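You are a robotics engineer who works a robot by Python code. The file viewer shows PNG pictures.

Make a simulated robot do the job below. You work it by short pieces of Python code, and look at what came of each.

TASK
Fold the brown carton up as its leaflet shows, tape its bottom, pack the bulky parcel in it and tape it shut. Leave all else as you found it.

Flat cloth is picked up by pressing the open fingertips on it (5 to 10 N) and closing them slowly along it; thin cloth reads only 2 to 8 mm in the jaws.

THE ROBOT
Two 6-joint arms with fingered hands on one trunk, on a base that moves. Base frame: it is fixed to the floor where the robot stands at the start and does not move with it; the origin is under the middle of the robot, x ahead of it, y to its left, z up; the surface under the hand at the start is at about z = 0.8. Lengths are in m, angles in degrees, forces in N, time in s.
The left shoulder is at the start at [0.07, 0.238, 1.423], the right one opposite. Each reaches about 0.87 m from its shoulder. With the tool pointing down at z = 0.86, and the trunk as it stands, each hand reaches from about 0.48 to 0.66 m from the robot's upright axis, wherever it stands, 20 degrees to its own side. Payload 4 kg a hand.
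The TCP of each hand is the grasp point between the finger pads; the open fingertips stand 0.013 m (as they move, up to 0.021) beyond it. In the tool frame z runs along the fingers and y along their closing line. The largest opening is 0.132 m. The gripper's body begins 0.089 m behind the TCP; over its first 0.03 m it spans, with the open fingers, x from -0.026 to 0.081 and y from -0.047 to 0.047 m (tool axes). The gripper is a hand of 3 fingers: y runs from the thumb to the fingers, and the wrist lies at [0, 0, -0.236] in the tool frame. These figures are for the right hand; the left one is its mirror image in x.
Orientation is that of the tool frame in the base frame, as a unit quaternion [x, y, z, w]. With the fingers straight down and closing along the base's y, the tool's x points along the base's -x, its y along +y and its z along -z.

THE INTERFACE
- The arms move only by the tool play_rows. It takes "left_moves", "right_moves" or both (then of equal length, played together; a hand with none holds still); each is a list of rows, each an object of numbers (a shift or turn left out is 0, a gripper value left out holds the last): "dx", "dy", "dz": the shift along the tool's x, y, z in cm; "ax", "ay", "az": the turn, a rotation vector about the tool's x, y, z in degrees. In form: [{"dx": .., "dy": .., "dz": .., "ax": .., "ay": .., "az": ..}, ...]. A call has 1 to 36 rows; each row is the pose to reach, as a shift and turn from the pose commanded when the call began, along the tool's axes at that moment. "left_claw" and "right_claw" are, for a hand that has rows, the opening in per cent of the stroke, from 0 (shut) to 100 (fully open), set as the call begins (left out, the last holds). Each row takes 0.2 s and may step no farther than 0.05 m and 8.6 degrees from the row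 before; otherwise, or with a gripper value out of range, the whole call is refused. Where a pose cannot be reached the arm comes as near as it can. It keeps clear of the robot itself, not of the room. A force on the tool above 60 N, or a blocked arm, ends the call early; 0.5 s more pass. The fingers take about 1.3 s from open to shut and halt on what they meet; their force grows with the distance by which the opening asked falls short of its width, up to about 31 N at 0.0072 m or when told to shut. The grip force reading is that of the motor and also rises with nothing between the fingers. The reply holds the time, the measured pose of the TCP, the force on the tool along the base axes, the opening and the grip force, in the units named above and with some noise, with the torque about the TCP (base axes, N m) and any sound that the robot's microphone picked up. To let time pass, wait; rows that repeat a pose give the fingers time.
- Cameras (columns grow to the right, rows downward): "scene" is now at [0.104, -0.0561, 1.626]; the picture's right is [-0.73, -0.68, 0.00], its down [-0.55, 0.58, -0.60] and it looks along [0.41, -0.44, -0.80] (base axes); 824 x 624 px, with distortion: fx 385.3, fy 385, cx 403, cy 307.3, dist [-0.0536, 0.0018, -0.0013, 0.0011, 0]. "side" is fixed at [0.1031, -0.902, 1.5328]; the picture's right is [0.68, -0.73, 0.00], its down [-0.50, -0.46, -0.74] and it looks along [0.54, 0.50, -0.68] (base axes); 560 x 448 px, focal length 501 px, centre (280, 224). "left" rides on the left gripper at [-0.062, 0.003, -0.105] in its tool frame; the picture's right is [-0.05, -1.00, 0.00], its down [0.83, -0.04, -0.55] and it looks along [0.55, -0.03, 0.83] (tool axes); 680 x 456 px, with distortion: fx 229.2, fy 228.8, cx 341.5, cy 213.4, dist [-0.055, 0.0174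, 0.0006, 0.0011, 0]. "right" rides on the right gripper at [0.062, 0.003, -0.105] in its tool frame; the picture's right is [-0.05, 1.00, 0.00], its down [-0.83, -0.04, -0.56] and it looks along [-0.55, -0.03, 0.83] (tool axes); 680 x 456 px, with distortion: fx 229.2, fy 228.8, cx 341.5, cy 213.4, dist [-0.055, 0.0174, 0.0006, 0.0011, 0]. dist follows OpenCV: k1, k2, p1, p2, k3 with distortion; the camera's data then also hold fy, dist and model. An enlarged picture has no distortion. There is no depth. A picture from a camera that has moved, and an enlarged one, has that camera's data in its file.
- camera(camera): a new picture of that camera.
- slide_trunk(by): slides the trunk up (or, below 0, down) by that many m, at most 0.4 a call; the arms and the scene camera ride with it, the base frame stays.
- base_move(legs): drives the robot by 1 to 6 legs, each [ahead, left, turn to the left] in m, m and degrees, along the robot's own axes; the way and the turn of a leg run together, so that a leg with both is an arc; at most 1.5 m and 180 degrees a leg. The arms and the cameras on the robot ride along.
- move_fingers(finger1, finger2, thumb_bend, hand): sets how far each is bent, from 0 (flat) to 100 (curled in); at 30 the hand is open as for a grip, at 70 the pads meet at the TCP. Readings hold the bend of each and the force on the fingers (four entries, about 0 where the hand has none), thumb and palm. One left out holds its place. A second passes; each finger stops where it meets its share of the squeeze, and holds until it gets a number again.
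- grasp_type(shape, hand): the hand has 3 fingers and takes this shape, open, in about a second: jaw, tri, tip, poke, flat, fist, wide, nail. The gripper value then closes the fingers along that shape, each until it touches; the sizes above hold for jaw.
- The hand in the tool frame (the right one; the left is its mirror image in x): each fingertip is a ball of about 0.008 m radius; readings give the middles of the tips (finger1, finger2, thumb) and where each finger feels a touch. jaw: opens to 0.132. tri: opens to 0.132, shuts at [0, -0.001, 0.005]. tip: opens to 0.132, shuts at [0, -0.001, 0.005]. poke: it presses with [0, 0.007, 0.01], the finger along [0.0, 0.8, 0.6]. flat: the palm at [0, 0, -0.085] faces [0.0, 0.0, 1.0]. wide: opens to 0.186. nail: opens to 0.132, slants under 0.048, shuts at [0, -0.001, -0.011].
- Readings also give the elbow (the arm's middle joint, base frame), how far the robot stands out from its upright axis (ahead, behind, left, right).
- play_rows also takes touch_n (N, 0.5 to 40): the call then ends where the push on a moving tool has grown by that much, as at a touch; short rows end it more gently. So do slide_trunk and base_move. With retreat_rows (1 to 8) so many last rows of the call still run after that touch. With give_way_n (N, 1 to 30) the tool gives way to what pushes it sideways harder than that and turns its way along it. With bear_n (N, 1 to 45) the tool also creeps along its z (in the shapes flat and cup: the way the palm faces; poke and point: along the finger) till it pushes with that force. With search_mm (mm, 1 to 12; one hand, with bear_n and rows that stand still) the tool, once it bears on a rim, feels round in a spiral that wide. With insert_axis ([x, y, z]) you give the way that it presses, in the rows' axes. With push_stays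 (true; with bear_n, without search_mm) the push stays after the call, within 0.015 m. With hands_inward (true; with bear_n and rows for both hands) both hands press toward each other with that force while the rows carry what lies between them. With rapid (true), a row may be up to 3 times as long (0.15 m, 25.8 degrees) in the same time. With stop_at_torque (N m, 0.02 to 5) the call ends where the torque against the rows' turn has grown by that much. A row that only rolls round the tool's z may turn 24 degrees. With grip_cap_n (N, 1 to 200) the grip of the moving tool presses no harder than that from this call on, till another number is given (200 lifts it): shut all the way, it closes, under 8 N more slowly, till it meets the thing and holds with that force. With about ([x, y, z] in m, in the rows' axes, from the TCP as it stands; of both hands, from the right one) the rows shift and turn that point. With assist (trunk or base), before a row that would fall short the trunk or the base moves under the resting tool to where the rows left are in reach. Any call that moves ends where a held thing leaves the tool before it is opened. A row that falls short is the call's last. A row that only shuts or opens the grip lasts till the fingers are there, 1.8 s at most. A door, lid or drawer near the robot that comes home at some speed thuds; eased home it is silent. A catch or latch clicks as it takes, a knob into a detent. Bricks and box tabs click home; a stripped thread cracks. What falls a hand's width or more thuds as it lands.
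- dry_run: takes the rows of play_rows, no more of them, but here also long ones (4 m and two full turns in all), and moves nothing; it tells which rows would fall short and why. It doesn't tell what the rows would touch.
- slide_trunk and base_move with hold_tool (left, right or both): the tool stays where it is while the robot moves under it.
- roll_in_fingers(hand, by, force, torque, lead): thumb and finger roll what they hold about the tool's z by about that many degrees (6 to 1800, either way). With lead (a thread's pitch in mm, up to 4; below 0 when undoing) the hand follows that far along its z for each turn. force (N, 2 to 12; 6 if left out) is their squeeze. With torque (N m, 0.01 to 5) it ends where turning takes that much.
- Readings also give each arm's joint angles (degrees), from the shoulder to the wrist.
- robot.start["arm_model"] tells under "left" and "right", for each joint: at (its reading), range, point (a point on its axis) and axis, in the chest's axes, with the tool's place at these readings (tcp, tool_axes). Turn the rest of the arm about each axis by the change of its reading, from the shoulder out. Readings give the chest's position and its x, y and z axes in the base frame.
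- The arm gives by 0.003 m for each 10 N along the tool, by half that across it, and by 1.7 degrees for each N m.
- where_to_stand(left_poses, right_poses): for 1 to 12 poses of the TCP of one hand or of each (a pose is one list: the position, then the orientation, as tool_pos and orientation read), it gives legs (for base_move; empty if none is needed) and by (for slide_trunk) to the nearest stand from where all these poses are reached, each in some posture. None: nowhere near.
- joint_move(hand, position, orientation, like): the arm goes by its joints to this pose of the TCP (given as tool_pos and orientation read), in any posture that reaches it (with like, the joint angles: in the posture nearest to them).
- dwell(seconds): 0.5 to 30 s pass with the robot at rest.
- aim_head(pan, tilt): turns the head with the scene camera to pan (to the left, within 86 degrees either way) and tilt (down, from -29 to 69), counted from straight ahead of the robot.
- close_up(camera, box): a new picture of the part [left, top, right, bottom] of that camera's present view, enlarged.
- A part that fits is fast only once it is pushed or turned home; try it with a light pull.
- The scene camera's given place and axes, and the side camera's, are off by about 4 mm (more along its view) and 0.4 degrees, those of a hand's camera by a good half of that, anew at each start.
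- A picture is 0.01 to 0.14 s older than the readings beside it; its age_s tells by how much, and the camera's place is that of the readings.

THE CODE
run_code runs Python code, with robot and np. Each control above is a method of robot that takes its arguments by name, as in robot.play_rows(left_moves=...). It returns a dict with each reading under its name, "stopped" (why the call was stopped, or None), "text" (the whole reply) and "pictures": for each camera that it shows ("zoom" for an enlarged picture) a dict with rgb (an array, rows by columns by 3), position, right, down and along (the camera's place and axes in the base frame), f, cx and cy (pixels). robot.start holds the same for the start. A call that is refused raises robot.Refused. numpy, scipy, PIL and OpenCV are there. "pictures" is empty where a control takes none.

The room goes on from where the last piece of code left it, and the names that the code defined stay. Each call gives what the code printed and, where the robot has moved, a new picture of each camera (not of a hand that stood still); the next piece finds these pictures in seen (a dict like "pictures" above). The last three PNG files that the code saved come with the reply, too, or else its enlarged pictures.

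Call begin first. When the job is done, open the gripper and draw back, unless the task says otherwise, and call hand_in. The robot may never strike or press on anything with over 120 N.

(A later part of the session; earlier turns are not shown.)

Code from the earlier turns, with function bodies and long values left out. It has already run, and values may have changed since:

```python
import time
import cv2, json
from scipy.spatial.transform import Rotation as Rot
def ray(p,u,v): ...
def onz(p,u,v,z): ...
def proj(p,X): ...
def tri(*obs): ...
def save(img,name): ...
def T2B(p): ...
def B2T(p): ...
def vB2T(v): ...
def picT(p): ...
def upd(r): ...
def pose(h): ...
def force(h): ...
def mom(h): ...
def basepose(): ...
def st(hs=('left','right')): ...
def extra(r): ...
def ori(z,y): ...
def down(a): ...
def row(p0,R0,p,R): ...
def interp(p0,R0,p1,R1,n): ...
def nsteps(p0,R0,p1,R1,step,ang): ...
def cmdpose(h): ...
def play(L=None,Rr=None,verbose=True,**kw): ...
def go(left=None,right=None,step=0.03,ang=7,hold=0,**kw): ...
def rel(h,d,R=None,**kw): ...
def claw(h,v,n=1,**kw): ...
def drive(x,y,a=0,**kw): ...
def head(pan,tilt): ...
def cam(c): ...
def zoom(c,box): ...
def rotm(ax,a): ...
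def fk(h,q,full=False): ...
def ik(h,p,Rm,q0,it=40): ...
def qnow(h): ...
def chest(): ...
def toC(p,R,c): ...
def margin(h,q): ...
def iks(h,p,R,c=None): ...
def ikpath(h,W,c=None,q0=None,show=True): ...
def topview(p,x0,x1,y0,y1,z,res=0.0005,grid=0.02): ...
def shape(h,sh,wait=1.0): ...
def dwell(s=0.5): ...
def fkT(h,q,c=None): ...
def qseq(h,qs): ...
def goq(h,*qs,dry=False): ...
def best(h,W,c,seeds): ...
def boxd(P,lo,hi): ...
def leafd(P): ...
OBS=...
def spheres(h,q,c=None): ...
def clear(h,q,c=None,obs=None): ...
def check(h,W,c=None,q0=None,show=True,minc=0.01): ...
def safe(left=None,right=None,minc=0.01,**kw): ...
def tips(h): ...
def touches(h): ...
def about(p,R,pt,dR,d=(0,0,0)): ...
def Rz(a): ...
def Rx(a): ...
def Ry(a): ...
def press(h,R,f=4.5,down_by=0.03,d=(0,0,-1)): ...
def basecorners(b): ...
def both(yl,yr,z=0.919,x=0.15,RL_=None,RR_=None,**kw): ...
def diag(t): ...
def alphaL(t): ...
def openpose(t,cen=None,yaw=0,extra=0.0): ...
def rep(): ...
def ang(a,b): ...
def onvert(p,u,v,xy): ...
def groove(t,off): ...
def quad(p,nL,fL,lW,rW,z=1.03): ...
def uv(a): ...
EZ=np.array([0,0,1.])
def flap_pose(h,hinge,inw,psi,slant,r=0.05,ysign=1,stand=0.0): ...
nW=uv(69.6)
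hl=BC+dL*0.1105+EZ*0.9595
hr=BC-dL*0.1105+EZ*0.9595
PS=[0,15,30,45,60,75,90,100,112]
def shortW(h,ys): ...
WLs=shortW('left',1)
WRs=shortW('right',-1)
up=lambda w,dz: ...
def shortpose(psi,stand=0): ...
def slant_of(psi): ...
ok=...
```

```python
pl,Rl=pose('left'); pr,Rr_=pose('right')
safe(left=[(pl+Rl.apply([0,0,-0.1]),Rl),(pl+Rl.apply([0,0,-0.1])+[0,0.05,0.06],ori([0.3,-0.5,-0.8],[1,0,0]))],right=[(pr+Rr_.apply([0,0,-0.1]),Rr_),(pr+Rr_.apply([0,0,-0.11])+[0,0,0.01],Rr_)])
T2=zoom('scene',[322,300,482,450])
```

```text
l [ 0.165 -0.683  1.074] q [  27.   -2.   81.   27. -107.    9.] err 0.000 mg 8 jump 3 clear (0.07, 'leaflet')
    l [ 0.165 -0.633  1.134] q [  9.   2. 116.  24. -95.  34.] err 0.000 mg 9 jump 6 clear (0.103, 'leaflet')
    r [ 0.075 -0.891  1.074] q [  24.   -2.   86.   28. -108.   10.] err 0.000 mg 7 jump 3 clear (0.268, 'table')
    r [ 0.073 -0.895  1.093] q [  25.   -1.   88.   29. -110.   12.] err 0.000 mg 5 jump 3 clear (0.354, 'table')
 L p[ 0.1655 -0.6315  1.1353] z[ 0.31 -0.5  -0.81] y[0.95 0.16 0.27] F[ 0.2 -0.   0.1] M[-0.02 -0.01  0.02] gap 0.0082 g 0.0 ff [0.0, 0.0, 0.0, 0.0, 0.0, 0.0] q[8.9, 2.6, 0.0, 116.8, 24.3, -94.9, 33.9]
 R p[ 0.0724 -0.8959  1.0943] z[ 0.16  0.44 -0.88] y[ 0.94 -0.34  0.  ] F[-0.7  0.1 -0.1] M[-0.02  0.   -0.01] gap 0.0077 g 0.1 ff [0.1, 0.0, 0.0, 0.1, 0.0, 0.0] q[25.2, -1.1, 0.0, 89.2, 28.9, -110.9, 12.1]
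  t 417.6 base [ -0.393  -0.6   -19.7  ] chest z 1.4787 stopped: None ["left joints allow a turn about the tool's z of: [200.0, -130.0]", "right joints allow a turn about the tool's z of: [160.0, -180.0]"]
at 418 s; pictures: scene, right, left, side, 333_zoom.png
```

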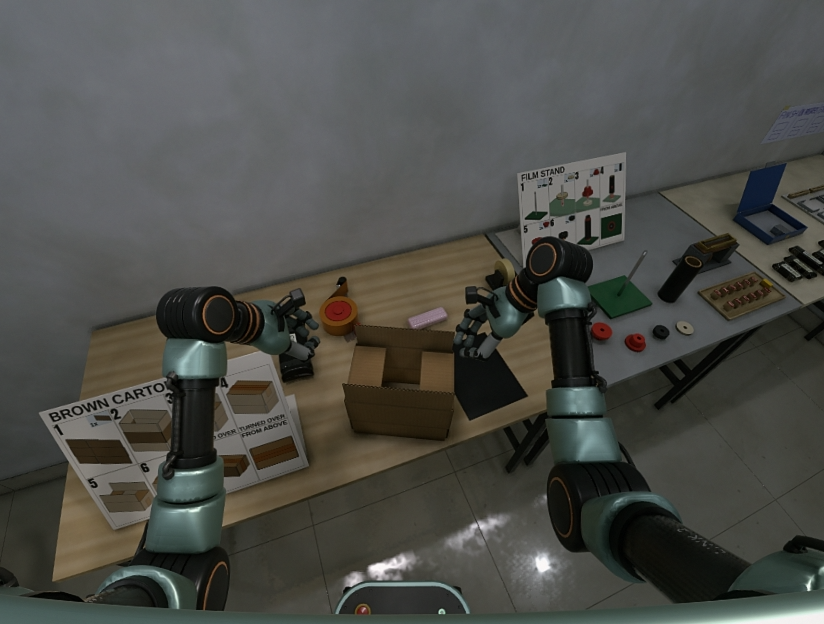

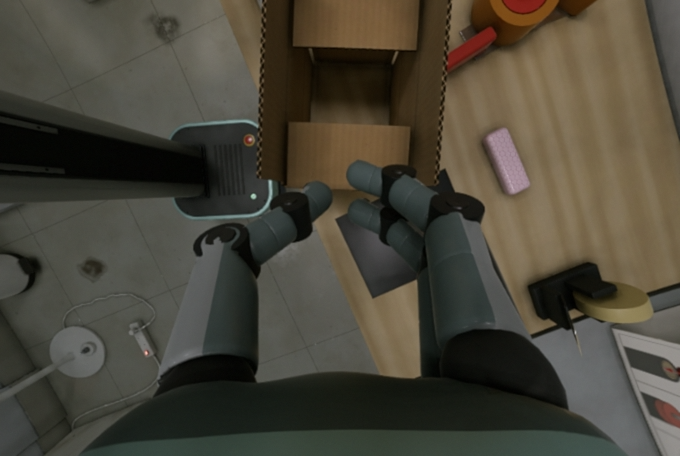

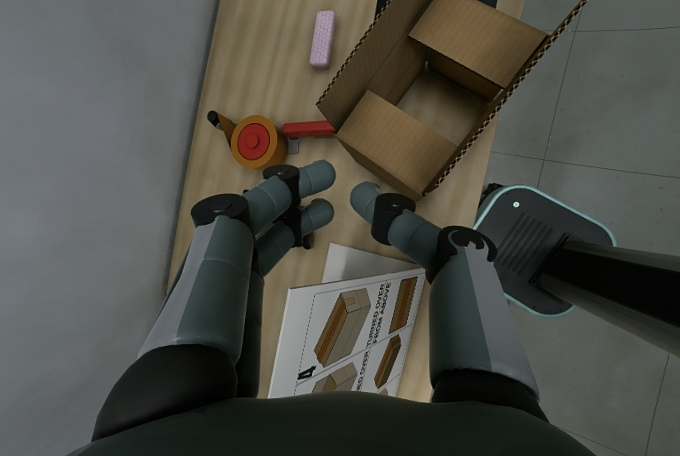

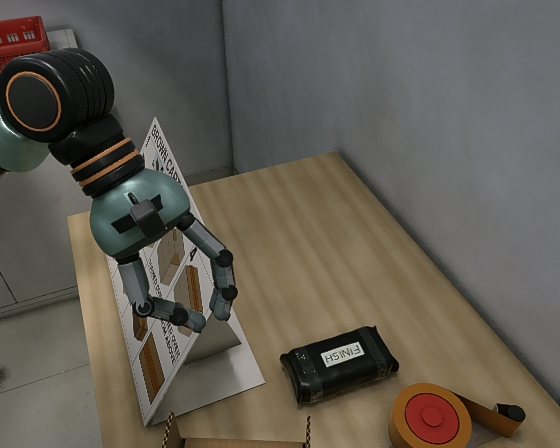

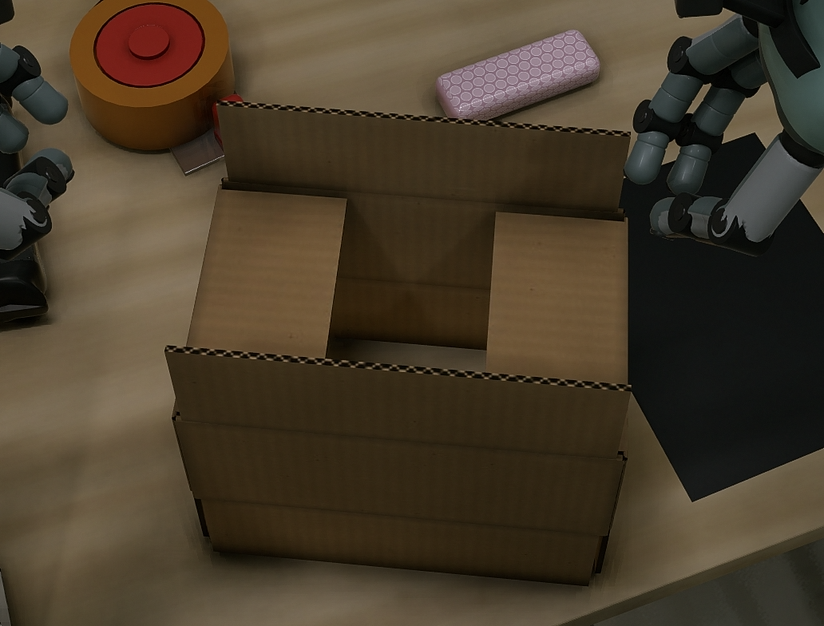

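```python
f0,f1=onz(T2,218,103,1.033),onz(T2,630,132,1.033); n0,n1=onz(T2,166,348,1.033),onz(T2,630,388,1.033)
print(f0,f1,ang(f1,f0),n0,n1,ang(n1,n0)); BC=(f0+f1+n0+n1)/4; BC[2]=0; aL=(ang(f1,f0)+ang(n1,n0))/2; print(BC,aL)
dL=uv(aL); nL=uv(aL-90)
pp=(f0+f1)/2; pp[2]=0.988
Rpn=ori(dL*np.sin(np.radians(28))-EZ*np.cos(np.radians(28)),nL)
BF=np.array([0.127,-0.82,0])
def carry(cen,dang): return about(pp,Rpn,BC,Rz(dang),np.array([cen[0],cen[1],0])-BC)
Wc=[carry([0.108,-0.775],0)]+[carry([0.108,-0.775],-aL*t) for t in (0.2,0.4,0.6,0.8,1)]+[carry(BF,-aL)]
for d in (0.0,0.04,0.08):
    c=chest(); c[:2]+=uv(-20)[:2]*d
    x=best('right',[(pp+Rpn.apply([0,0,-0.09]),Rpn),(pp,Rpn)]+Wc,c,[qnow('right')])
    print(d,(round(x[0]),x[1][1].round(0),x[1][-1].round(0)) if x else None, clear('left',qnow('left'),c))
```

```text
[ 0.2331 -0.7174  1.033 ] [ 0.1439 -0.9095  1.033 ] 65.08912245192161 [ 0.1046 -0.6576  1.033 ] [ 0.0138 -0.8493  1.033 ] 64.65619850248345
[ 0.1238 -0.7835  0.    ] 64.87266047720253
0.0 (0, array([ 42., -12.,  39.,  19., -76.,   9.]), array([ 12., -15.,  85.,  -6., -71.,  71.])) (0.147, 'leaflet')
0.04 None (0.135, 'leaflet')
0.08 None (0.132, 'leaflet')
at 418 s; pictures: none, as the robot has not moved
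```

```python
res=[]
for f in (-0.03,0,0.03,0.06):
  for l in (0.04,0.08,0.12,0.16):
    c=chest(); c[:2]+=uv(-20)[:2]*f+uv(70)[:2]*l
    x=best('right',[(pp+Rpn.apply([0,0,-0.08]),Rpn),(pp,Rpn)]+Wc,c,[qnow('right')])
    if x: res.append((round(x[0]),f,l,x[1][1].round(0).tolist(),x[1][-1].round(0).tolist(),clear('left',qnow('left'),c)))
for x in sorted(res,reverse=True)[:6]: print(x)
```

```text
(21, -0.03, 0.16, [52.0, 4.0, 23.0, 31.0, -76.0, -5.0], [18.0, 8.0, 79.0, 19.0, -71.0, 68.0], (0.134, 'leaflet'))
(21, -0.03, 0.12, [51.0, -0.0, 25.0, 29.0, -75.0, -2.0], [18.0, 3.0, 80.0, 13.0, -72.0, 69.0], (0.139, 'leaflet'))
(18, 0, 0.16, [39.0, 4.0, 46.0, 31.0, -85.0, 0.0], [12.0, 9.0, 87.0, 19.0, -73.0, 69.0], (0.126, 'leaflet'))
(18, 0, 0.12, [39.0, -0.0, 47.0, 28.0, -84.0, 3.0], [12.0, 3.0, 88.0, 13.0, -73.0, 70.0], (0.13, 'leaflet'))
(15, 0.03, 0.16, [31.0, 4.0, 59.0, 32.0, -89.0, 3.0], [7.0, 10.0, 94.0, 20.0, -74.0, 70.0], (0.123, 'leaflet'))
(15, 0.03, 0.12, [31.0, -0.0, 60.0, 28.0, -88.0, 5.0], [7.0, 4.0, 94.0, 13.0, -75.0, 70.0], (0.124, 'leaflet'))
at 418 s; pictures: none, as the robot has not moved
```

```python
bp=basepose(); t=bp[:2]+uv(70)[:2]*0.12; drive(t[0],t[1],-20)
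upd(robot.play_rows(right_moves=[{}]*3,right_claw=30))
safe(right=[(pp+Rpn.apply([0,0,-0.085]),Rpn)])
safe(right=[(pp,Rpn)],step=0.008,touch_n=2)
upd(robot.play_rows(right_moves=[{}]*6,right_claw=0,grip_cap_n=15)); st('right')
```

```text
L p[ 0.2086 -0.5191  1.1345] z[ 0.3  -0.51 -0.81] y[0.95 0.16 0.26] F[ 0.3 -0.5  0.8] M[-0.02 -0.03 -0.03] gap 0.0082 g 0.0 ff [0.0, 0.0, 0.0, 0.0, 0.0, 0.0] q[9.0, 2.9, 0.0, 116.7, 24.6, -94.9, 34.1]
 R p[ 0.1144 -0.7823  1.0952] z[ 0.17  0.44 -0.88] y[ 0.94 -0.35  0.  ] F[0.9 0.1 0.3] M[0.01 0.06 0.02] gap 0.0077 g 0.0 ff [0.0, 0.1, 0.0, 0.0, 0.0, 0.0] q[25.4, -1.0, 0.0, 89.0, 29.3, -110.8, 12.1]
  t 419.4 base [ -0.349  -0.488 -20.1  ] chest z 1.4769 stopped: None []
    r [ 0.172 -0.85   1.063] q [ 38.   4.  63.  32. -98.   8.] err 0.000 mg 7 jump 6 clear (0.282, 'leaflet')
 R p[ 0.1726 -0.8503  1.063 ] z[ 0.2   0.43 -0.88] y[ 0.9  -0.43  0.  ] F[ 0.2  0.2 -0.6] M[-0.   -0.01  0.04] gap 0.0398 g 0.0 ff [0.0, 0.1, 0.1, 0.0, 0.0, 0.0] q[37.4, 4.0, 0.0, 63.2, 31.6, -97.9, 7.7]
  t 422.0 base [ -0.349  -0.488 -20.1  ] chest z 1.4784 stopped: None ["right joints allow a turn about the tool's z of: [160.0, -180.0]"]
    r [ 0.188 -0.813  0.988] q [ 39.  -1.  47.  28. -84.   3.] err 0.000 mg 20 jump 4 clear (0.248, 'leaflet')
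 R p[ 0.1879 -0.8137  0.9867] z[ 0.2   0.42 -0.89] y[ 0.91 -0.42  0.  ] F[-0.9  0.8 -0.3] M[ 0.01 -0.02 -0.02] gap 0.0398 g 0.1 ff [0.0, 0.0, 0.1, 0.0, 0.1, 0.0] q[38.5, -0.8, 0.0, 48.3, 27.0, -84.5, 3.2]
  t 426.1 base [ -0.349  -0.488 -20.1  ] chest z 1.4784 stopped: None ["right joints allow a turn about the tool's z of: [170.0, -170.0]"]
 R p[ 0.188  -0.8136  0.9866] z[ 0.2   0.42 -0.89] y[ 0.91 -0.42  0.  ] F[-0.1  0.6 -0.2] M[-0.04  0.    0.04] gap 0.0013 g 15.7 ff [6.7, 6.4, 0.0, 0.0, 13.0, 0.1] q[38.5, -0.8, 0.0, 48.3, 27.0, -84.4, 3.3]
  t 429.2 base [ -0.349  -0.488 -20.1  ] chest z 1.4784 stopped: None ['left_mean force: [-0.04, -0.19, -0.05]', 'right_mean force: [0.04, 0.03, 0.01]', 'right_touch: [[0.011, -0.0009, 0.0051], [-0.0119, 0.0005, 0.0046], [-0.0004, -0.0034, 0.0032]]', "right joints allow a turn about the tool's z of: [170.0, -170.0]"]
at 429 s; pictures: scene, right, left, side
```

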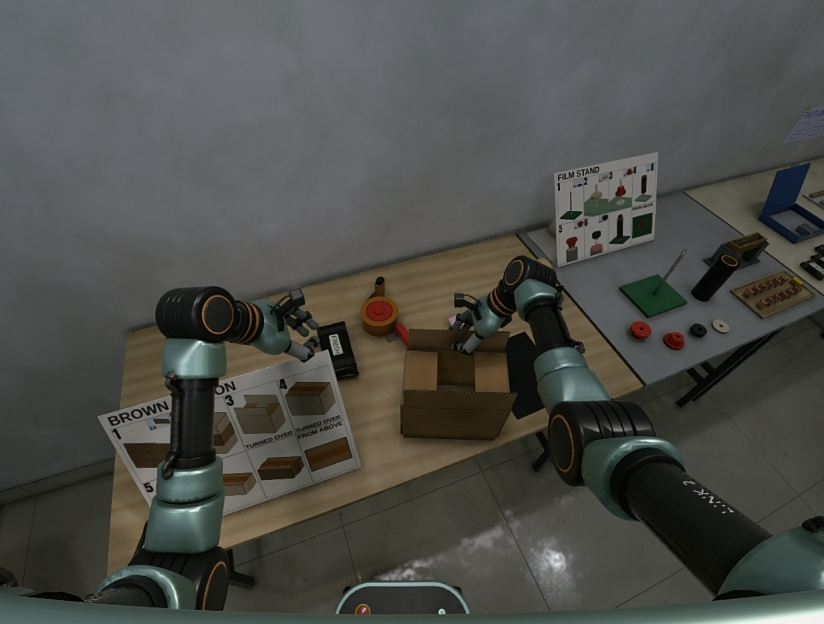

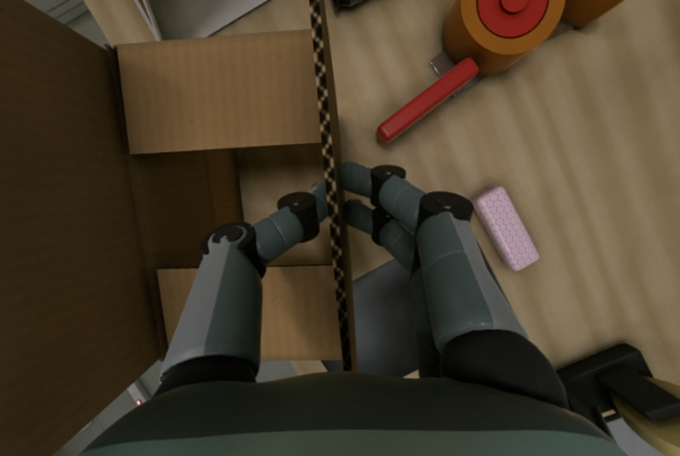

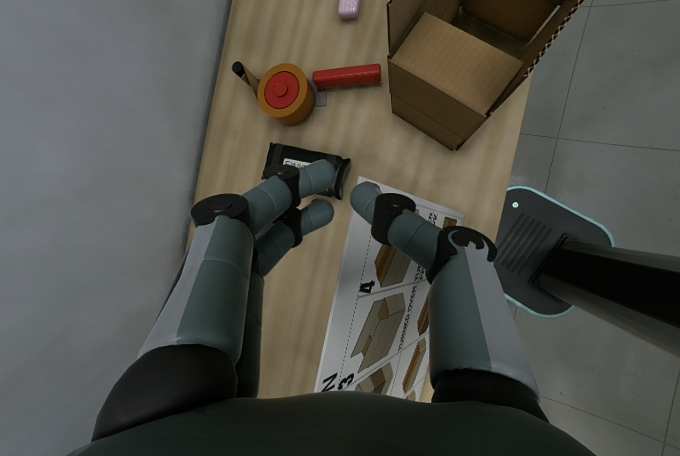

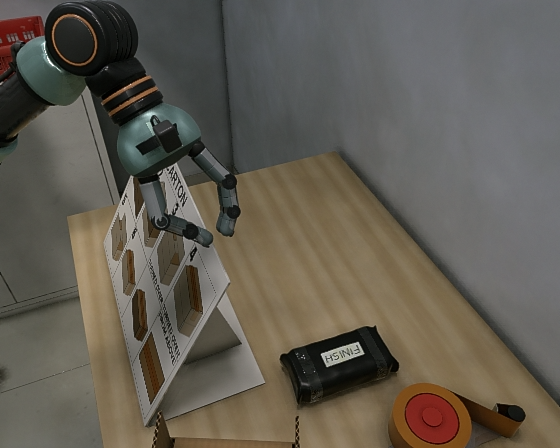

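```python
W=[(p+[0,0,-0.0005],R) for p,R in Wc]
safe(right=W,step=0.006,ang=2.5,hold=2)
upd(robot.play_rows(right_moves=[{}]*4,right_claw=30))
pr,Rr_=pose('right')
safe(right=[(pr+Rr_.apply([0,0,-0.085]),Rr_),(pr+[-0.03,-0.12,0.12],Rr_)])
T2=zoom('scene',[382,300,562,460])
```

```text
r [ 0.173 -0.805  0.988] q [ 34.  -1.  55.  27. -87.   4.] err 0.000 mg 22 jump 7 clear (0.241, 'leaflet')
    r [ 0.164 -0.819  0.988] q [ 28.   0.  65.  27. -84.  17.] err 0.000 mg 23 jump 4 clear (0.246, 'leaflet')
    r [ 0.153 -0.83   0.988] q [ 22.   1.  74.  25. -82.  30.] err 0.000 mg 24 jump 4 clear (0.248, 'table')
    r [ 0.139 -0.839  0.988] q [ 16.   1.  83.  21. -79.  43.] err 0.000 mg 24 jump 4 clear (0.248, 'table')
    r [ 0.124 -0.844  0.988] q [ 11.  -1.  89.  15. -77.  57.] err 0.000 mg 22 jump 4 clear (0.248, 'table')
    r [ 0.108 -0.846  0.988] q [  6.  -3.  95.   6. -75.  69.] err 0.000 mg 20 jump 4 clear (0.248, 'table')
    r [ 0.127 -0.891  0.988] q [ 12.   3.  88.  12. -73.  69.] err 0.000 mg 22 jump 3 clear (0.248, 'table')
 R p[ 0.1282 -0.8908  0.9871] z[ 0.48  0.   -0.88] y[ 0. -1. -0.] F[-0.1  1.   0.9] M[ 0.02 -0.    0.01] gap 0.0019 g 14.9 ff [6.5, 6.8, 0.1, 0.0, 13.7, 0.0] q[11.8, 2.5, 0.0, 88.2, 12.4, -73.3, 69.1]
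  t 439.1 base [ -0.349  -0.488 -20.1  ] chest z 1.4785 stopped: None ['left_mean force: [0.08, -0.14, 0.5]', 'right_mean force: [0.31, 0.19, 0.48]', 'right_touch: [[0.0111, -0.0001, 0.0033], [-0.0124, 0.0007, 0.0041], [-0.0005, -0.0028, 0.0034]]', "right joints allow a turn about the tool's z of: [100.0, -240.0]"]
    r [ 0.088 -0.891  1.062] q [  8.   7. 106.  16. -87.  74.] err 0.000 mg 26 jump 4 clear (0.265, 'table')
    r [ 0.098 -1.011  1.107] q [ 20.  25.  94.  34. -86.  73.] err 0.000 mg 28 jump 3 clear (0.329, 'table')
 R p[ 0.0967 -1.0125  1.1083] z[ 0.47  0.   -0.88] y[ 0. -1. -0.] F[ 0.6 -0.1 -0.5] M[ 0.01 -0.02  0.02] gap 0.0414 g 0.0 ff [0.0, 0.0, 0.1, 0.0, 0.0, 0.0] q[19.2, 25.4, 0.0, 94.9, 34.8, -86.5, 73.6]
  t 443.3 base [ -0.349  -0.488 -20.1  ] chest z 1.4785 stopped: None ["right joints allow a turn about the tool's z of: [90.0, -240.0]"]
at 443 s; pictures: scene, right, side, 345_zoom.png
```

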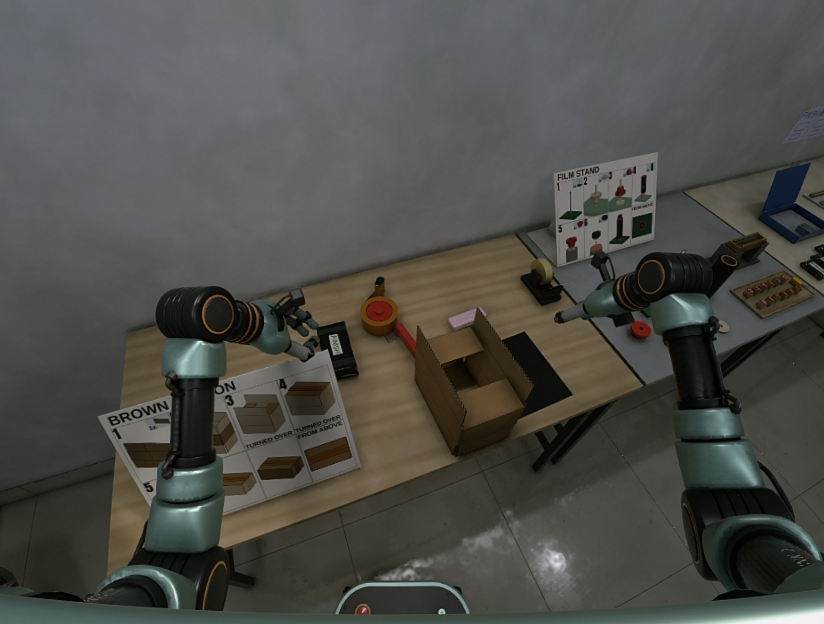

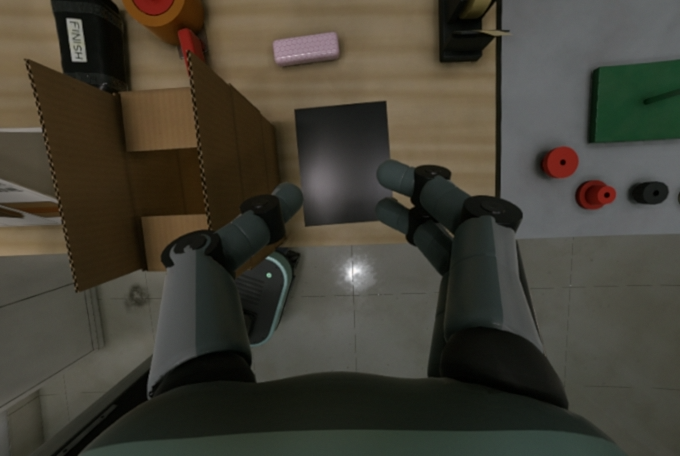

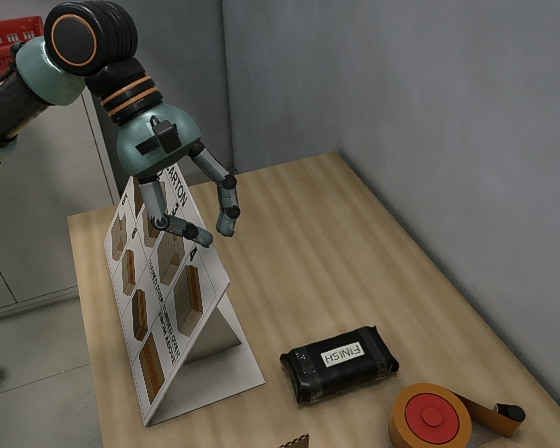

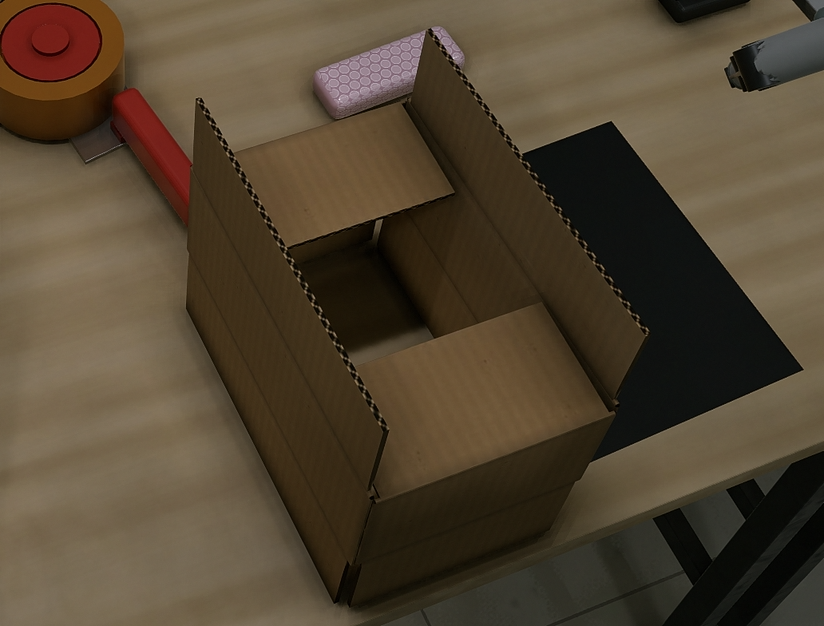

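```python
l0,l1=onz(T2,198,98,1.033),onz(T2,386,431,1.033); r0,r1=onz(T2,430,29,1.033),onz(T2,647,331,1.033)
print(l0,l1,ang(l1,l0),r0,r1,ang(r1,r0)); print((l0+l1+r0+r1)/4)
Rs=picT(seen['right'])
print(tri((T2,198,98),(Rs,26,59)),tri((T2,430,29),(Rs,188,53)),tri((T2,386,431),(Rs,77,292)))
print('short hinge near',onz(T2,378,503,0.961),onz(T2,611,411,0.961))
# gun frame in the tool for a grip on the roll: tool x = a (toward handle end), y = b, z = roller axis
A_RC,B_RC=0.1075,0.0613
def gunpose(roller,phi,t=np.array([-1.,0,0])):
    ph=np.radians(phi); a=t*np.cos(ph)+EZ*np.sin(ph); b=-t*np.sin(ph)+EZ*np.cos(ph); z=np.cross(a,b)
    R=Rot.from_matrix(np.stack([a,b,z],1))
    return np.array(roller)+a*A_RC+b*B_RC-z*0.004,R
print(gunpose([0.25,-0.82,0.91],90)[1].as_matrix())
Wg1=[gunpose([0.27,-0.82,0.915],90),gunpose([0.25,-0.82,0.98],90),gunpose([0.15,-0.82,0.977],90)]
Wg2=[gunpose([0.15,-0.82,0.977],90),gunpose([0.02,-0.82,0.977],50),gunpose([0.0,-0.82,0.91],35),gunpose([0.0,-0.82,0.91],65)]
Rh=ori([0.7,0,-0.71],[0,1,0])
Wh=[([0.12,-0.82,1.06],Rh),([0.12,-0.82,0.98],Rh)]
res=[]
for bx in (-0.40,-0.35,-0.30,-0.25):
  for by in (-0.90,-0.96,-1.02):
    for hd in (0,12):
      for cz in (1.25,1.35,1.45):
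        c=[bx,by,cz,hd]
        a1=best('right',Wg1,c,[[30,10,60,100,-90,0]]); a2=best('right',Wg2,c,[[20,10,80,100,-90,0]]); a3=best('left',Wh,c,[[10,0,100,0,-60,90]])
        if a1 and a3: res.append((round(min(a1[0],a3[0])),round(a2[0]) if a2 else -1,c,a1[1][0].round(0).tolist(),a3[1][1].round(0).tolist()))
for x in sorted(res,reverse=True)[:12]: print(x)
```

```text
[ 0.2262 -0.7331  1.033 ] [ 0.0138 -0.7437  1.033 ] 2.844514966289298 [ 0.2263 -0.8766  1.033 ] [ 0.0164 -0.8872  1.033 ] 2.8773142035891914
[ 0.1207 -0.8102  1.033 ]
(array([ 0.2319, -0.735 ,  1.0278]), [0.0017, 0.0017]) (array([ 0.2309, -0.8798,  1.0271]), [0.0004, 0.0004]) (array([ 0.0162, -0.7444,  1.0295]), [0.0011, 0.0011])
short hinge near [ 0.0071 -0.746   0.961 ] [ 0.0096 -0.8827  0.961 ]
[[0. 1. 0.]
 [0. 0. 1.]
 [1. 0. 0.]]
at 443 s; pictures: none, as the robot has not moved
```

```python
def holdR(gam,tilt):
    # tool y horizontal; hand comes from the left (gam=0) or from the front (gam=90)
    d=uv(-90+gam); y=uv(gam); t=np.radians(tilt)
    return ori(d*np.sin(t)-EZ*np.cos(t),y)
bx0=0.17; xf=bx0+0.112; xn=bx0-0.112
Wg1=[gunpose([xf+0.03,-0.82,0.915],90),gunpose([xf+0.012,-0.82,0.98],90),gunpose([bx0+0.03,-0.82,0.977],90)]
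Wg2=[gunpose([bx0+0.03,-0.82,0.977],90),gunpose([xn,-0.82,0.977],50),gunpose([xn-0.012,-0.82,0.91],35),gunpose([xn-0.012,-0.82,0.91],65)]
res=[]
for bx in (-0.36,-0.30,-0.25,-0.2):
  for by in (-0.84,-0.90,-0.96):
    for hd in (0,15):
      for cz in (1.25,1.35,1.43):
        c=[bx,by,cz,hd]
        a1=best('right',Wg1,c,[[30,10,60,100,-90,0]])
        if not a1: continue
        a2=best('right',Wg2,c,[[20,10,80,100,-90,0]])
        for gam,tilt in ((30,45),(45,45),(45,35)):
            Rh=holdR(gam,tilt); Wh=[([bx0,-0.82,1.04],Rh),([bx0,-0.82,0.98],Rh)]
            a3=best('left',Wh,c,[[10,10,100,50,-70,30]])
            if a3: res.append((round(min(a1[0],a3[0])),round(a2[0]) if a2 else -1,c,gam,tilt,a1[1][0].round(0).tolist(),a3[1][1].round(0).tolist(),clear('left',a3[1][1],c)))
for x in sorted(res,key=lambda x:-x[0])[:14]: print(x)
print()
for x in sorted(res,key=lambda x:-min(x[0],x[1]))[:8]: print(x)
```

```text
(11, -1, [-0.2, -0.96, 1.43, 15], 30, 45, [28.0, 1.0, 42.0, 96.0, -77.0, -21.0], [-11.0, -10.0, 113.0, 34.0, -90.0, 16.0], (0.147, 'leaflet'))
(4, -1, [-0.25, -0.96, 1.35, 15], 30, 45, [33.0, 2.0, 48.0, 94.0, -77.0, -9.0], [1.0, -14.0, 115.0, 30.0, -102.0, 24.0], (0.147, 'leaflet'))
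(2, -1, [-0.2, -0.9, 1.35, 0], 30, 45, [34.0, -8.0, 47.0, 84.0, -85.0, -9.0], [-20.0, -7.0, 135.0, 33.0, -92.0, 35.0], (0.147, 'leaflet'))
(2, -1, [-0.2, -0.96, 1.43, 15], 45, 45, [28.0, 1.0, 42.0, 96.0, -77.0, -21.0], [-19.0, -16.0, 118.0, 26.0, -81.0, 22.0], (0.187, 'leaflet'))
(1, -1, [-0.2, -0.96, 1.35, 15], 30, 45, [22.0, 1.0, 66.0, 92.0, -75.0, -2.0], [-8.0, -13.0, 124.0, 32.0, -103.0, 23.0], (0.147, 'leaflet'))
(0, -1, [-0.25, -0.96, 1.25, 0], 30, 45, [46.0, -14.0, 41.0, 81.0, -80.0, -1.0], [-0.0, 24.0, 136.0, 58.0, -92.0, 63.0], (0.147, 'leaflet'))
(0, -1, [-0.2, -0.96, 1.35, 0], 30, 45, [37.0, -14.0, 40.0, 81.0, -80.0, -13.0], [-21.0, 22.0, 134.0, 52.0, -77.0, 48.0], (0.147, 'leaflet'))

(0, -1, [-0.25, -0.96, 1.25, 0], 30, 45, [46.0, -14.0, 41.0, 81.0, -80.0, -1.0], [-0.0, 24.0, 136.0, 58.0, -92.0, 63.0], (0.147, 'leaflet'))
(4, -1, [-0.25, -0.96, 1.35, 15], 30, 45, [33.0, 2.0, 48.0, 94.0, -77.0, -9.0], [1.0, -14.0, 115.0, 30.0, -102.0, 24.0], (0.147, 'leaflet'))
(2, -1, [-0.2, -0.9, 1.35, 0], 30, 45, [34.0, -8.0, 47.0, 84.0, -85.0, -9.0], [-20.0, -7.0, 135.0, 33.0, -92.0, 35.0], (0.147, 'leaflet'))
(0, -1, [-0.2, -0.96, 1.35, 0], 30, 45, [37.0, -14.0, 40.0, 81.0, -80.0, -13.0], [-21.0, 22.0, 134.0, 52.0, -77.0, 48.0], (0.147, 'leaflet'))
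(1, -1, [-0.2, -0.96, 1.35, 15], 30, 45, [22.0, 1.0, 66.0, 92.0, -75.0, -2.0], [-8.0, -13.0, 124.0, 32.0, -103.0, 23.0], (0.147, 'leaflet'))
(11, -1, [-0.2, -0.96, 1.43, 15], 30, 45, [28.0, 1.0, 42.0, 96.0, -77.0, -21.0], [-11.0, -10.0, 113.0, 34.0, -90.0, 16.0], (0.147, 'leaflet'))
(2, -1, [-0.2, -0.96, 1.43, 15], 45, 45, [28.0, 1.0, 42.0, 96.0, -77.0, -21.0], [-19.0, -16.0, 118.0, 26.0, -81.0, 22.0], (0.187, 'leaflet'))
at 443 s; pictures: none, as the robot has not moved
```

```python
def gunframe(roller,phi,t=np.array([-1.,0,0])):
    ph=np.radians(phi); a=t*np.cos(ph)+EZ*np.sin(ph); b=-t*np.sin(ph)+EZ*np.cos(ph)
    return np.array(roller,float),Rot.from_matrix(np.stack([a,b,np.cross(a,b)],1))
def gripG(delta,tilt):
    R=Rot.from_euler('z',-delta,degrees=True)*Rot.from_euler('y',-tilt,degrees=True)
    return np.array([A_RC,B_RC,0])-R.apply([0,0,0.0045]),R
def toolfromgun(G,g): return G[0]+G[1].apply(g[0]),G[1]*g[1]
print(toolfromgun(gunframe([0,0,0],90),gripG(30,30))[1].as_matrix().round(2))
G1s=[gunframe([xf+0.03,-0.82,0.915],90),gunframe([xf+0.012,-0.82,0.98],90),gunframe([bx0+0.03,-0.82,0.977],90)]
G2s=[gunframe([bx0+0.03,-0.82,0.977],90),gunframe([xn,-0.82,0.977],50),gunframe([xn-0.012,-0.82,0.91],35),gunframe([xn-0.012,-0.82,0.91],65)]
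import itertools
t0=time.time()
LH={}
stands=[[bx,by,cz,hd] for bx in (-0.42,-0.36,-0.30,-0.24) for by in (-0.84,-0.90,-0.96,-1.02) for hd in (0,15) for cz in (1.3,1.39,1.48)]
for c in stands:
    o=[]
    for gam,tilt in ((25,45),(40,45)):
        Rh=holdR(gam,tilt); a3=best('left',[([bx0,-0.82,1.03],Rh),([bx0,-0.82,0.98],Rh)],c,[[10,10,100,50,-70,30]])
        o.append((round(a3[0]) if a3 else -1,gam))
    Rh=holdR(0,30); a4=best('left',[([bx0,-0.765,1.02],Rh),([bx0,-0.765,0.98],Rh)],c,[[10,10,100,50,-70,30]])
    LH[tuple(c)]=(max(o),round(a4[0]) if a4 else -1)
for delta,tilt in ((0,0),(0,30),(30,30),(55,30),(55,20)):
    g=gripG(delta,tilt); r1=[];r2=[]
    for c in stands:
        m1,m2=LH[tuple(c)]
        a1=best('right',[toolfromgun(G,g) for G in G1s],c,[[30,10,60,80,-80,0]]) if m1[0]>5 else None
        a2=best('right',[toolfromgun(G,g) for G in G2s],c,[[20,10,80,80,-80,0]]) if m2>5 else None
        if a1: r1.append((min(round(a1[0]),m1[0]),round(a1[0]),m1,c,round(a2[0]) if a2 else -1,m2))
        if a2: r2.append((min(round(a2[0]),m2),round(a2[0]),m2,c))
    print(delta,tilt); 
    for x in sorted(r1,key=lambda x:-x[0])[:3]: print('  1',x)
    for x in sorted(r2,key=lambda x:-x[0])[:3]: print('  2',x)
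print(time.time()-t0)
```

```text
[[-0.43  0.87  0.25]
 [ 0.5   0.    0.87]
 [ 0.75  0.5  -0.43]]
0 0
  1 (13, 13, (20, 40), [-0.24, -1.02, 1.39, 15], -1, -1)
  1 (9, 21, (9, 25), [-0.24, -0.96, 1.39, 15], -1, -1)
  1 (8, 15, (8, 40), [-0.3, -1.02, 1.3, 15], -1, -1)
  2 (12, 20, 12, [-0.3, -0.84, 1.48, 0])
  2 (10, 13, 10, [-0.3, -0.96, 1.48, 15])
  2 (10, 20, 10, [-0.24, -0.84, 1.48, 0])
0 30
  1 (14, 16, (14, 25), [-0.24, -0.96, 1.48, 15], -1, 5)
  1 (11, 11, (19, 40), [-0.3, -1.02, 1.39, 15], -1, -1)
  1 (10, 19, (10, 25), [-0.3, -0.96, 1.39, 15], -1, -1)
  2 (10, 10, 17, [-0.36, -0.84, 1.48, 0])
  2 (8, 13, 8, [-0.42, -0.9, 1.39, 15])
  2 (8, 12, 8, [-0.36, -0.9, 1.48, 15])
30 30
  1 (13, 16, (13, 25), [-0.3, -0.96, 1.48, 15], -1, 10)
  1 (12, 12, (14, 25), [-0.24, -0.96, 1.48, 15], -1, 5)
  1 (11, 19, (11, 25), [-0.36, -0.96, 1.39, 15], -1, 4)
  2 (13, 13, 18, [-0.42, -0.84, 1.48, 0])
  2 (11, 11, 17, [-0.36, -0.84, 1.48, 0])
  2 (9, 9, 10, [-0.42, -0.84, 1.39, 0])
55 30
  1 (13, 15, (13, 25), [-0.3, -0.96, 1.48, 15], -1, 10)
  1 (12, 12, (15, 40), [-0.42, -1.02, 1.3, 15], -1, 4)
  1 (11, 17, (11, 25), [-0.36, -0.96, 1.39, 15], -1, 4)
  2 (15, 15, 18, [-0.42, -0.84, 1.48, 0])
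  2 (13, 13, 17, [-0.36, -0.84, 1.48, 0])
  2 (12, 12, 12, [-0.3, -0.84, 1.48, 0])
55 20
  1 (14, 16, (14, 25), [-0.24, -0.96, 1.48, 15], -1, 5)
  1 (12, 12, (12, 40), [-0.36, -1.02, 1.3, 15], -1, -1)
  1 (10, 18, (10, 25), [-0.3, -0.96, 1.39, 15], -1, -1)
  2 (17, 17, 17, [-0.36, -0.84, 1.48, 0])
  2 (12, 16, 12, [-0.3, -0.84, 1.48, 0])
  2 (10, 16, 10, [-0.42, -0.84, 1.39, 0])
8.1614089012146
at 443 s; pictures: none, as the robot has not moved
```

```python
BOX=dict(c=np.array([0.122,-0.810]),a=2.85,top=1.033)
def boxobs(P):
    Q=Rz(-BOX['a']).apply(P-np.r_[BOX['c'],0]); return boxd(Q,[-0.113,-0.073,0.8],[0.113,0.073,BOX['top']])
OBS['box']=boxobs
ga=np.array([-0.987,-0.163,0]); ga/=np.linalg.norm(ga); gb=np.cross(-EZ,ga); print(gb)
RG0=Rot.from_matrix(np.stack([ga,gb,-EZ],1))
hub=np.array([0.4415,-0.710,0.827]); GL0=(hub-ga*A_RC-gb*B_RC,RG0)
GR=gripG(35,22); pg,Rg=toolfromgun(GL0,GR); print(pg,Rg.as_matrix().round(2))
Wp=[(pg+Rg.apply([0,0,-0.09]),Rg),(pg,Rg),(pg+[0,0,0.2],Rg)]
res=[]
for bx in (-0.22,-0.18,-0.14):
  for by in (-0.55,-0.62,-0.69):
    for cz in (1.36,1.42,1.48):
        c=[bx,by,cz,0]; x=best('right',Wp,c,[[30,5,60,20,-80,-60]])
        if x: res.append((round(x[0]),c,x[1][1].round(0).tolist(),clear('right',x[1][1],c),clear('left',qnow('left'),c)))
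for x in sorted(res,key=lambda x:-x[0])[:10]: print(x)
Rs=picT(seen['right']); print(basepose())
Ls=cam('left'); save(Ls['rgb'],'a.png')
for uv_ in ((566,237),(536,284),(486,192),(495,306)): print(Rz(20.1).apply(onz(Ls,*uv_,0.28)-np.r_[basepose()[:2],0]))
```

```text
[-0.1629  0.9866  0.    ]
[ 0.4403 -0.7112  0.8312] [[-0.66 -0.7   0.27]
 [-0.65  0.71  0.26]
 [-0.37  0.   -0.93]]
(21, [-0.14, -0.55, 1.48, 0], [28.0, -1.0, 37.0, 18.0, -50.0, -144.0], (0.033, 'box'), (0.13, 'leaflet'))
(19, [-0.18, -0.55, 1.42, 0], [32.0, -1.0, 43.0, 16.0, -59.0, -140.0], (0.01, 'box'), (0.091, 'leaflet'))
(16, [-0.22, -0.55, 1.36, 0], [38.0, -1.0, 43.0, 15.0, -66.0, -138.0], (-0.006, 'box'), (0.019, 'leaflet'))
(15, [-0.14, -0.55, 1.42, 0], [21.0, -2.0, 59.0, 15.0, -65.0, -139.0], (-0.004, 'box'), (0.082, 'leaflet'))
(12, [-0.22, -0.62, 1.36, 0], [40.0, -8.0, 39.0, 9.0, -63.0, -133.0], (-0.002, 'box'), (0.019, 'leaflet'))
(11, [-0.18, -0.62, 1.42, 0], [33.0, -8.0, 39.0, 9.0, -56.0, -135.0], (0.014, 'box'), (0.091, 'leaflet'))
(10, [-0.18, -0.55, 1.36, 0], [28.0, -2.0, 60.0, 14.0, -72.0, -136.0], (-0.022, 'box'), (0.049, 'leaflet'))
(10, [-0.18, -0.62, 1.36, 0], [29.0, -9.0, 58.0, 6.0, -70.0, -132.0], (-0.019, 'box'), (0.049, 'leaflet'))
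(10, [-0.14, -0.62, 1.48, 0], [30.0, -8.0, 32.0, 10.0, -46.0, -138.0], (0.037, 'box'), (0.13, 'leaflet'))
(9, [-0.14, -0.62, 1.42, 0], [22.0, -9.0, 57.0, 7.0, -63.0, -134.0], (-0.001, 'box'), (0.082, 'leaflet'))
[ -0.3487  -0.4878 -20.1   ]
[-0.0516 -0.1016  0.28  ]
[-0.0641  0.0992  0.28  ]
[ 0.2638 -0.1038  0.28  ]
[0.0038 0.2511 0.28  ]
at 443 s; pictures: a.png
```

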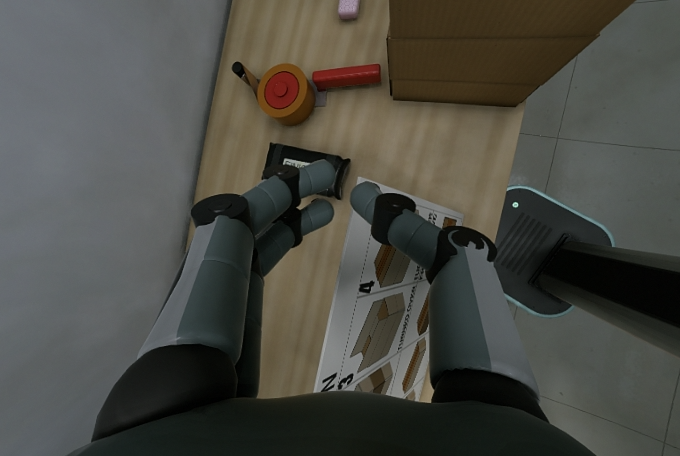

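```python
res=[]
for hd in (0,10,20,30):
  for bx in (-0.20,-0.15,-0.10):
    for by in (-0.55,-0.65,-0.75,-0.85,-0.92):
      for cz in (1.42,1.48):
        c=[bx,by,cz,hd]; x=best('right',Wp,c,[[30,5,60,20,-80,-120]])
        if x and x[0]>8: res.append((clear('right',x[1][1],c,{'box':boxobs}),round(x[0]),c,x[1][1].round(0).tolist(),clear('left',qnow('left'),c),basecorners([bx,by,hd])[1].round(2)))
for x in sorted(res,key=lambda x:-x[0][0])[:12]: print(x)
```

```text
((0.056, 'box'), 15, [-0.2, -0.85, 1.48, 30], [39.0, -1.0, 17.0, 7.0, -35.0, -109.0], (0.155, 'leaflet'), array([ 0.14, -0.9 ]))
((0.047, 'box'), 18, [-0.2, -0.55, 1.48, 10], [37.0, 8.0, 20.0, 29.0, -43.0, -147.0], (0.125, 'leaflet'), array([ 0.1 , -0.71]))
((0.047, 'box'), 20, [-0.2, -0.75, 1.48, 20], [36.0, -2.0, 23.0, 12.0, -39.0, -121.0], (0.129, 'leaflet'), array([ 0.13, -0.85]))
((0.038, 'box'), 21, [-0.15, -0.55, 1.48, 0], [32.0, -1.0, 30.0, 19.0, -47.0, -145.0], (0.136, 'leaflet'), array([ 0.12, -0.76]))
((0.033, 'box'), 13, [-0.2, -0.92, 1.42, 30], [40.0, -7.0, 28.0, -2.0, -47.0, -100.0], (0.108, 'leaflet'), array([ 0.14, -0.97]))
((0.032, 'box'), 27, [-0.1, -0.55, 1.48, 30], [-15.0, 29.0, 79.0, 41.0, -46.0, -116.0], (0.125, 'leaflet'), array([ 0.24, -0.6 ]))
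((0.031, 'box'), 42, [-0.2, -0.55, 1.48, 30], [6.0, 28.0, 56.0, 46.0, -48.0, -130.0], (0.155, 'leaflet'), array([ 0.14, -0.6 ]))
((0.031, 'box'), 16, [-0.15, -0.85, 1.48, 30], [22.0, -4.0, 47.0, 2.0, -47.0, -105.0], (0.134, 'leaflet'), array([ 0.19, -0.9 ]))
((0.029, 'box'), 34, [-0.2, -0.55, 1.48, 20], [19.0, 18.0, 45.0, 36.0, -50.0, -137.0], (0.129, 'leaflet'), array([ 0.13, -0.65]))
((0.029, 'box'), 29, [-0.2, -0.65, 1.48, 20], [24.0, 8.0, 42.0, 22.0, -48.0, -129.0], (0.129, 'leaflet'), array([ 0.13, -0.75]))
((0.029, 'box'), 36, [-0.15, -0.55, 1.48, 30], [-5.0, 29.0, 69.0, 44.0, -47.0, -122.0], (0.134, 'leaflet'), array([ 0.19, -0.6 ]))
((0.027, 'box'), 29, [-0.2, -0.75, 1.48, 30], [20.0, 7.0, 48.0, 17.0, -48.0, -115.0], (0.155, 'leaflet'), array([ 0.14, -0.8 ]))
at 443 s; pictures: none, as the robot has not moved
```

```python
def drive_ok(x,y,a,minc=0.02):
    b=basepose(); cz=chest()[2]; cl=[]
    for t in np.linspace(0,1,9):
        cl+=[clear(h,qnow(h),[b[0]+(x-b[0])*t,b[1]+(y-b[1])*t,cz,b[2]]) for h in ('left','right')]
        cl+=[clear(h,qnow(h),[x,y,cz,b[2]+(a-b[2])*t]) for h in ('left','right')]
    print('drive clearance',min(cl)); return min(cl)[0]>minc
def sdrive(x,y,a,minc=0.02,**kw):
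    assert drive_ok(x,y,a,minc); return drive(x,y,a,**kw)
sdrive(-0.33,-0.72,20); sdrive(-0.195,-0.73,20)
upd(robot.play_rows(right_moves=[{}]*3,right_claw=100))
pr,Rr_=pose('right'); print(qnow('right'))
W=[(pr+[0.03,0,0.0],Rz(70)*Rr_),([0.40,-0.76,1.05],Rz(-40)*Rg),(pg+Rg.apply([0,0,-0.10]),Rg)]
ok,_=check('right',W)
```

```text
drive clearance (0.128, 'leaflet')
 L p[ 0.1175 -0.3878  1.1352] z[ 0.56 -0.19 -0.81] y[0.63 0.73 0.26] F[-0.4 -0.2 -0.3] M[0.   0.   0.01] gap 0.0082 g 0.2 ff [0.0, 0.0, 0.1, 0.0, 0.0, 0.0] q[9.0, 2.8, 0.0, 116.7, 24.6, -94.9, 34.1]
 R p[ 0.3477 -0.8342  1.1072] z[ 0.36  0.31 -0.88] y[ 0.64 -0.77 -0.  ] F[-0.7  0.4  0. ] M[ 0.    0.01 -0.01] gap 0.0414 g 0.2 ff [0.1, 0.1, 0.1, 0.0, 0.0, 0.0] q[19.2, 25.3, 0.0, 94.9, 34.6, -86.5, 73.6]
  t 447.1 base [-0.333 -0.72  20.   ] chest z 1.4788 stopped: None []
drive clearance (0.127, 'leaflet')
 L p[ 0.2575 -0.4003  1.1344] z[ 0.56 -0.19 -0.81] y[0.63 0.73 0.26] F[-0.3 -0.3  0.4] M[ 0.03  0.06 -0.03] gap 0.0082 g 0.1 ff [0.0, 0.0, 0.0, 0.1, 0.0, 0.0] q[9.0, 2.8, 0.0, 116.7, 24.6, -94.9, 34.1]
 R p[ 0.4863 -0.8445  1.1057] z[ 0.36  0.31 -0.88] y[ 0.64 -0.77 -0.  ] F[ 0.  -0.3 -0.9] M[-0.   -0.01  0.01] gap 0.0414 g 0.1 ff [0.0, 0.0, 0.0, 0.0, 0.1, 0.0] q[19.1, 25.4, 0.0, 95.0, 34.7, -86.5, 73.7]
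  t 449.0 base [-0.191 -0.732 19.5  ] chest z 1.4786 stopped: None []
[ 19.2  25.3  94.9  34.6 -86.5  73.6]
    r [ 0.514 -0.845  1.108] q [  55.   22.   35.   40. -100.  -15.] err 0.000 mg 14 jump 8 clear (0.053, 'wall')
    r [ 0.4  -0.76  1.05] q [ 11.  -6. 102. -12. -92. -77.] err 0.000 mg 9 jump 7 clear (0.062, 'wall')
    r [ 0.414 -0.737  0.924] q [  14.    2.   76.   11.  -70. -117.] err 0.000 mg 18 jump 6 clear (0.061, 'box')
at 451 s; pictures: scene, right, left, side
```

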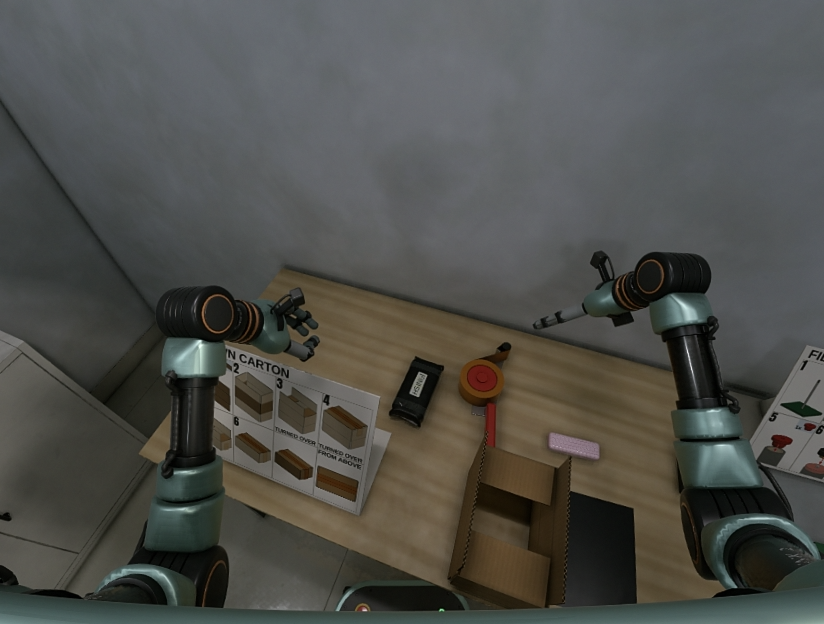

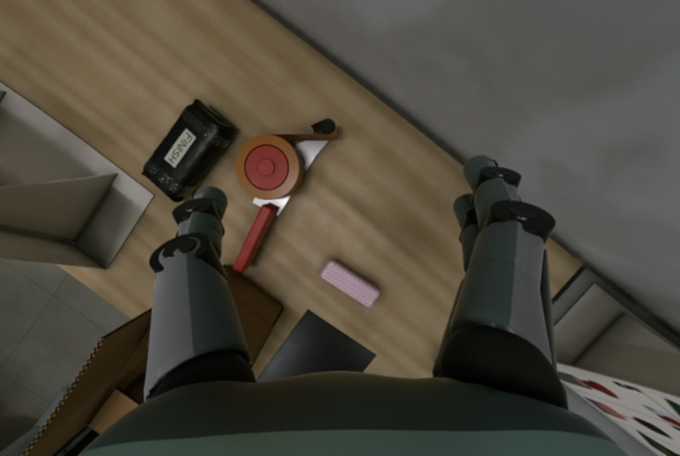

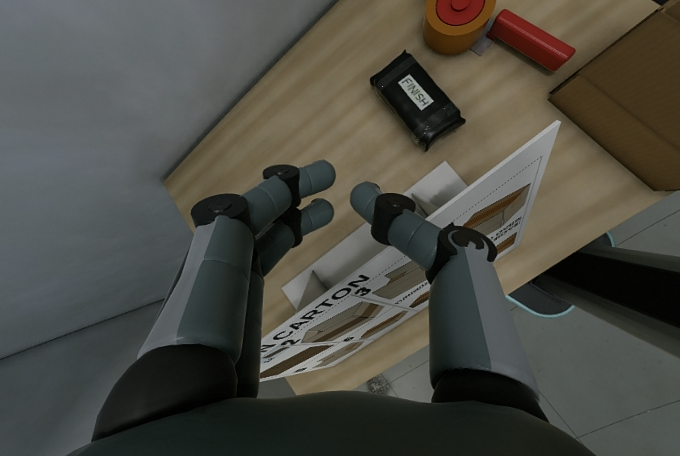

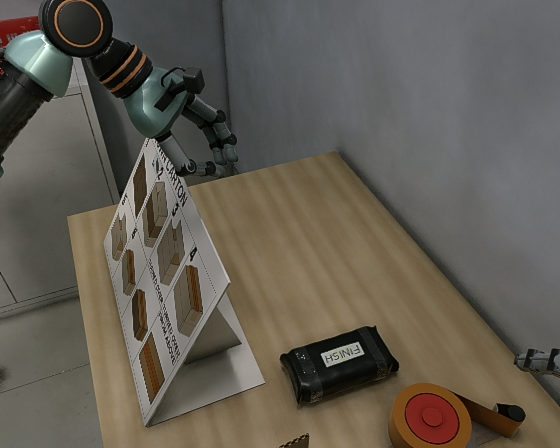

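```python
def qclear(h,*qs):
    q=qnow(h); cl=[]
    for q1 in qs:
        for t in np.linspace(0,1,12): cl.append(clear(h,q+(np.array(q1,float)-q)*t))
        q=np.array(q1,float)
    return min(cl)
qh,e=ik('right',*toC(pg+Rg.apply([0,0,-0.12]),Rg,chest()),[14,2,76,11,-70,-117]); print(qh,e,qclear('right',qh))
assert qclear('right',qh)[0]>0.03
goq('right',qh)
Rh_=cam('right'); Sc=cam('scene')
def mark(p,pts,name,scale=2,box=None):
    im=p['rgb'].copy(); im=np.clip(im*1.3,0,255).astype('u1'); im=cv2.resize(im,None,fx=scale,fy=scale,interpolation=cv2.INTER_CUBIC)
    for u,v in proj(p,pts):
        if abs(u)<1e4 and abs(v)<1e4: cv2.circle(im,(int(round((u+0.5)*scale)),int(round((v+0.5)*scale))),2,(0,255,255),-1)
    if box: im=im[box[1]*scale:box[3]*scale,box[0]*scale:box[2]*scale]
    save(im,name)
circ=lambda c,r,n=24:[np.array(c)+r*uv(a) for a in np.linspace(0,360,n,endpoint=False)]
mark(Rh_,circ([0.4415,-0.710,0.851],0.055)+[[0.4415,-0.710,0.856]],'a.png')
```

```text
[  12.1049    2.1828   81.168    11.7663  -73.5239 -116.3154] 3.061490534504371e-06 (0.071, 'box')
 R p[ 0.4085 -0.7422  0.9421] z[ 0.27  0.27 -0.93] y[-0.7   0.71  0.  ] F[-0.2  1.4  0.3] M[-0.02  0.01 -0.02] gap 0.132 g 0.2 ff [0.1, 0.0, 0.0, 0.0, 0.0, 0.1] q[11.9, 2.3, 0.0, 81.9, 11.8, -73.8, -116.5]
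  t 461.3 base [-0.191 -0.732 19.5  ] chest z 1.479 stopped: None ["right joints allow a turn about the tool's z of: [280.0, -50.0]"]
at 461 s; pictures: scene, right, side, a.png
```

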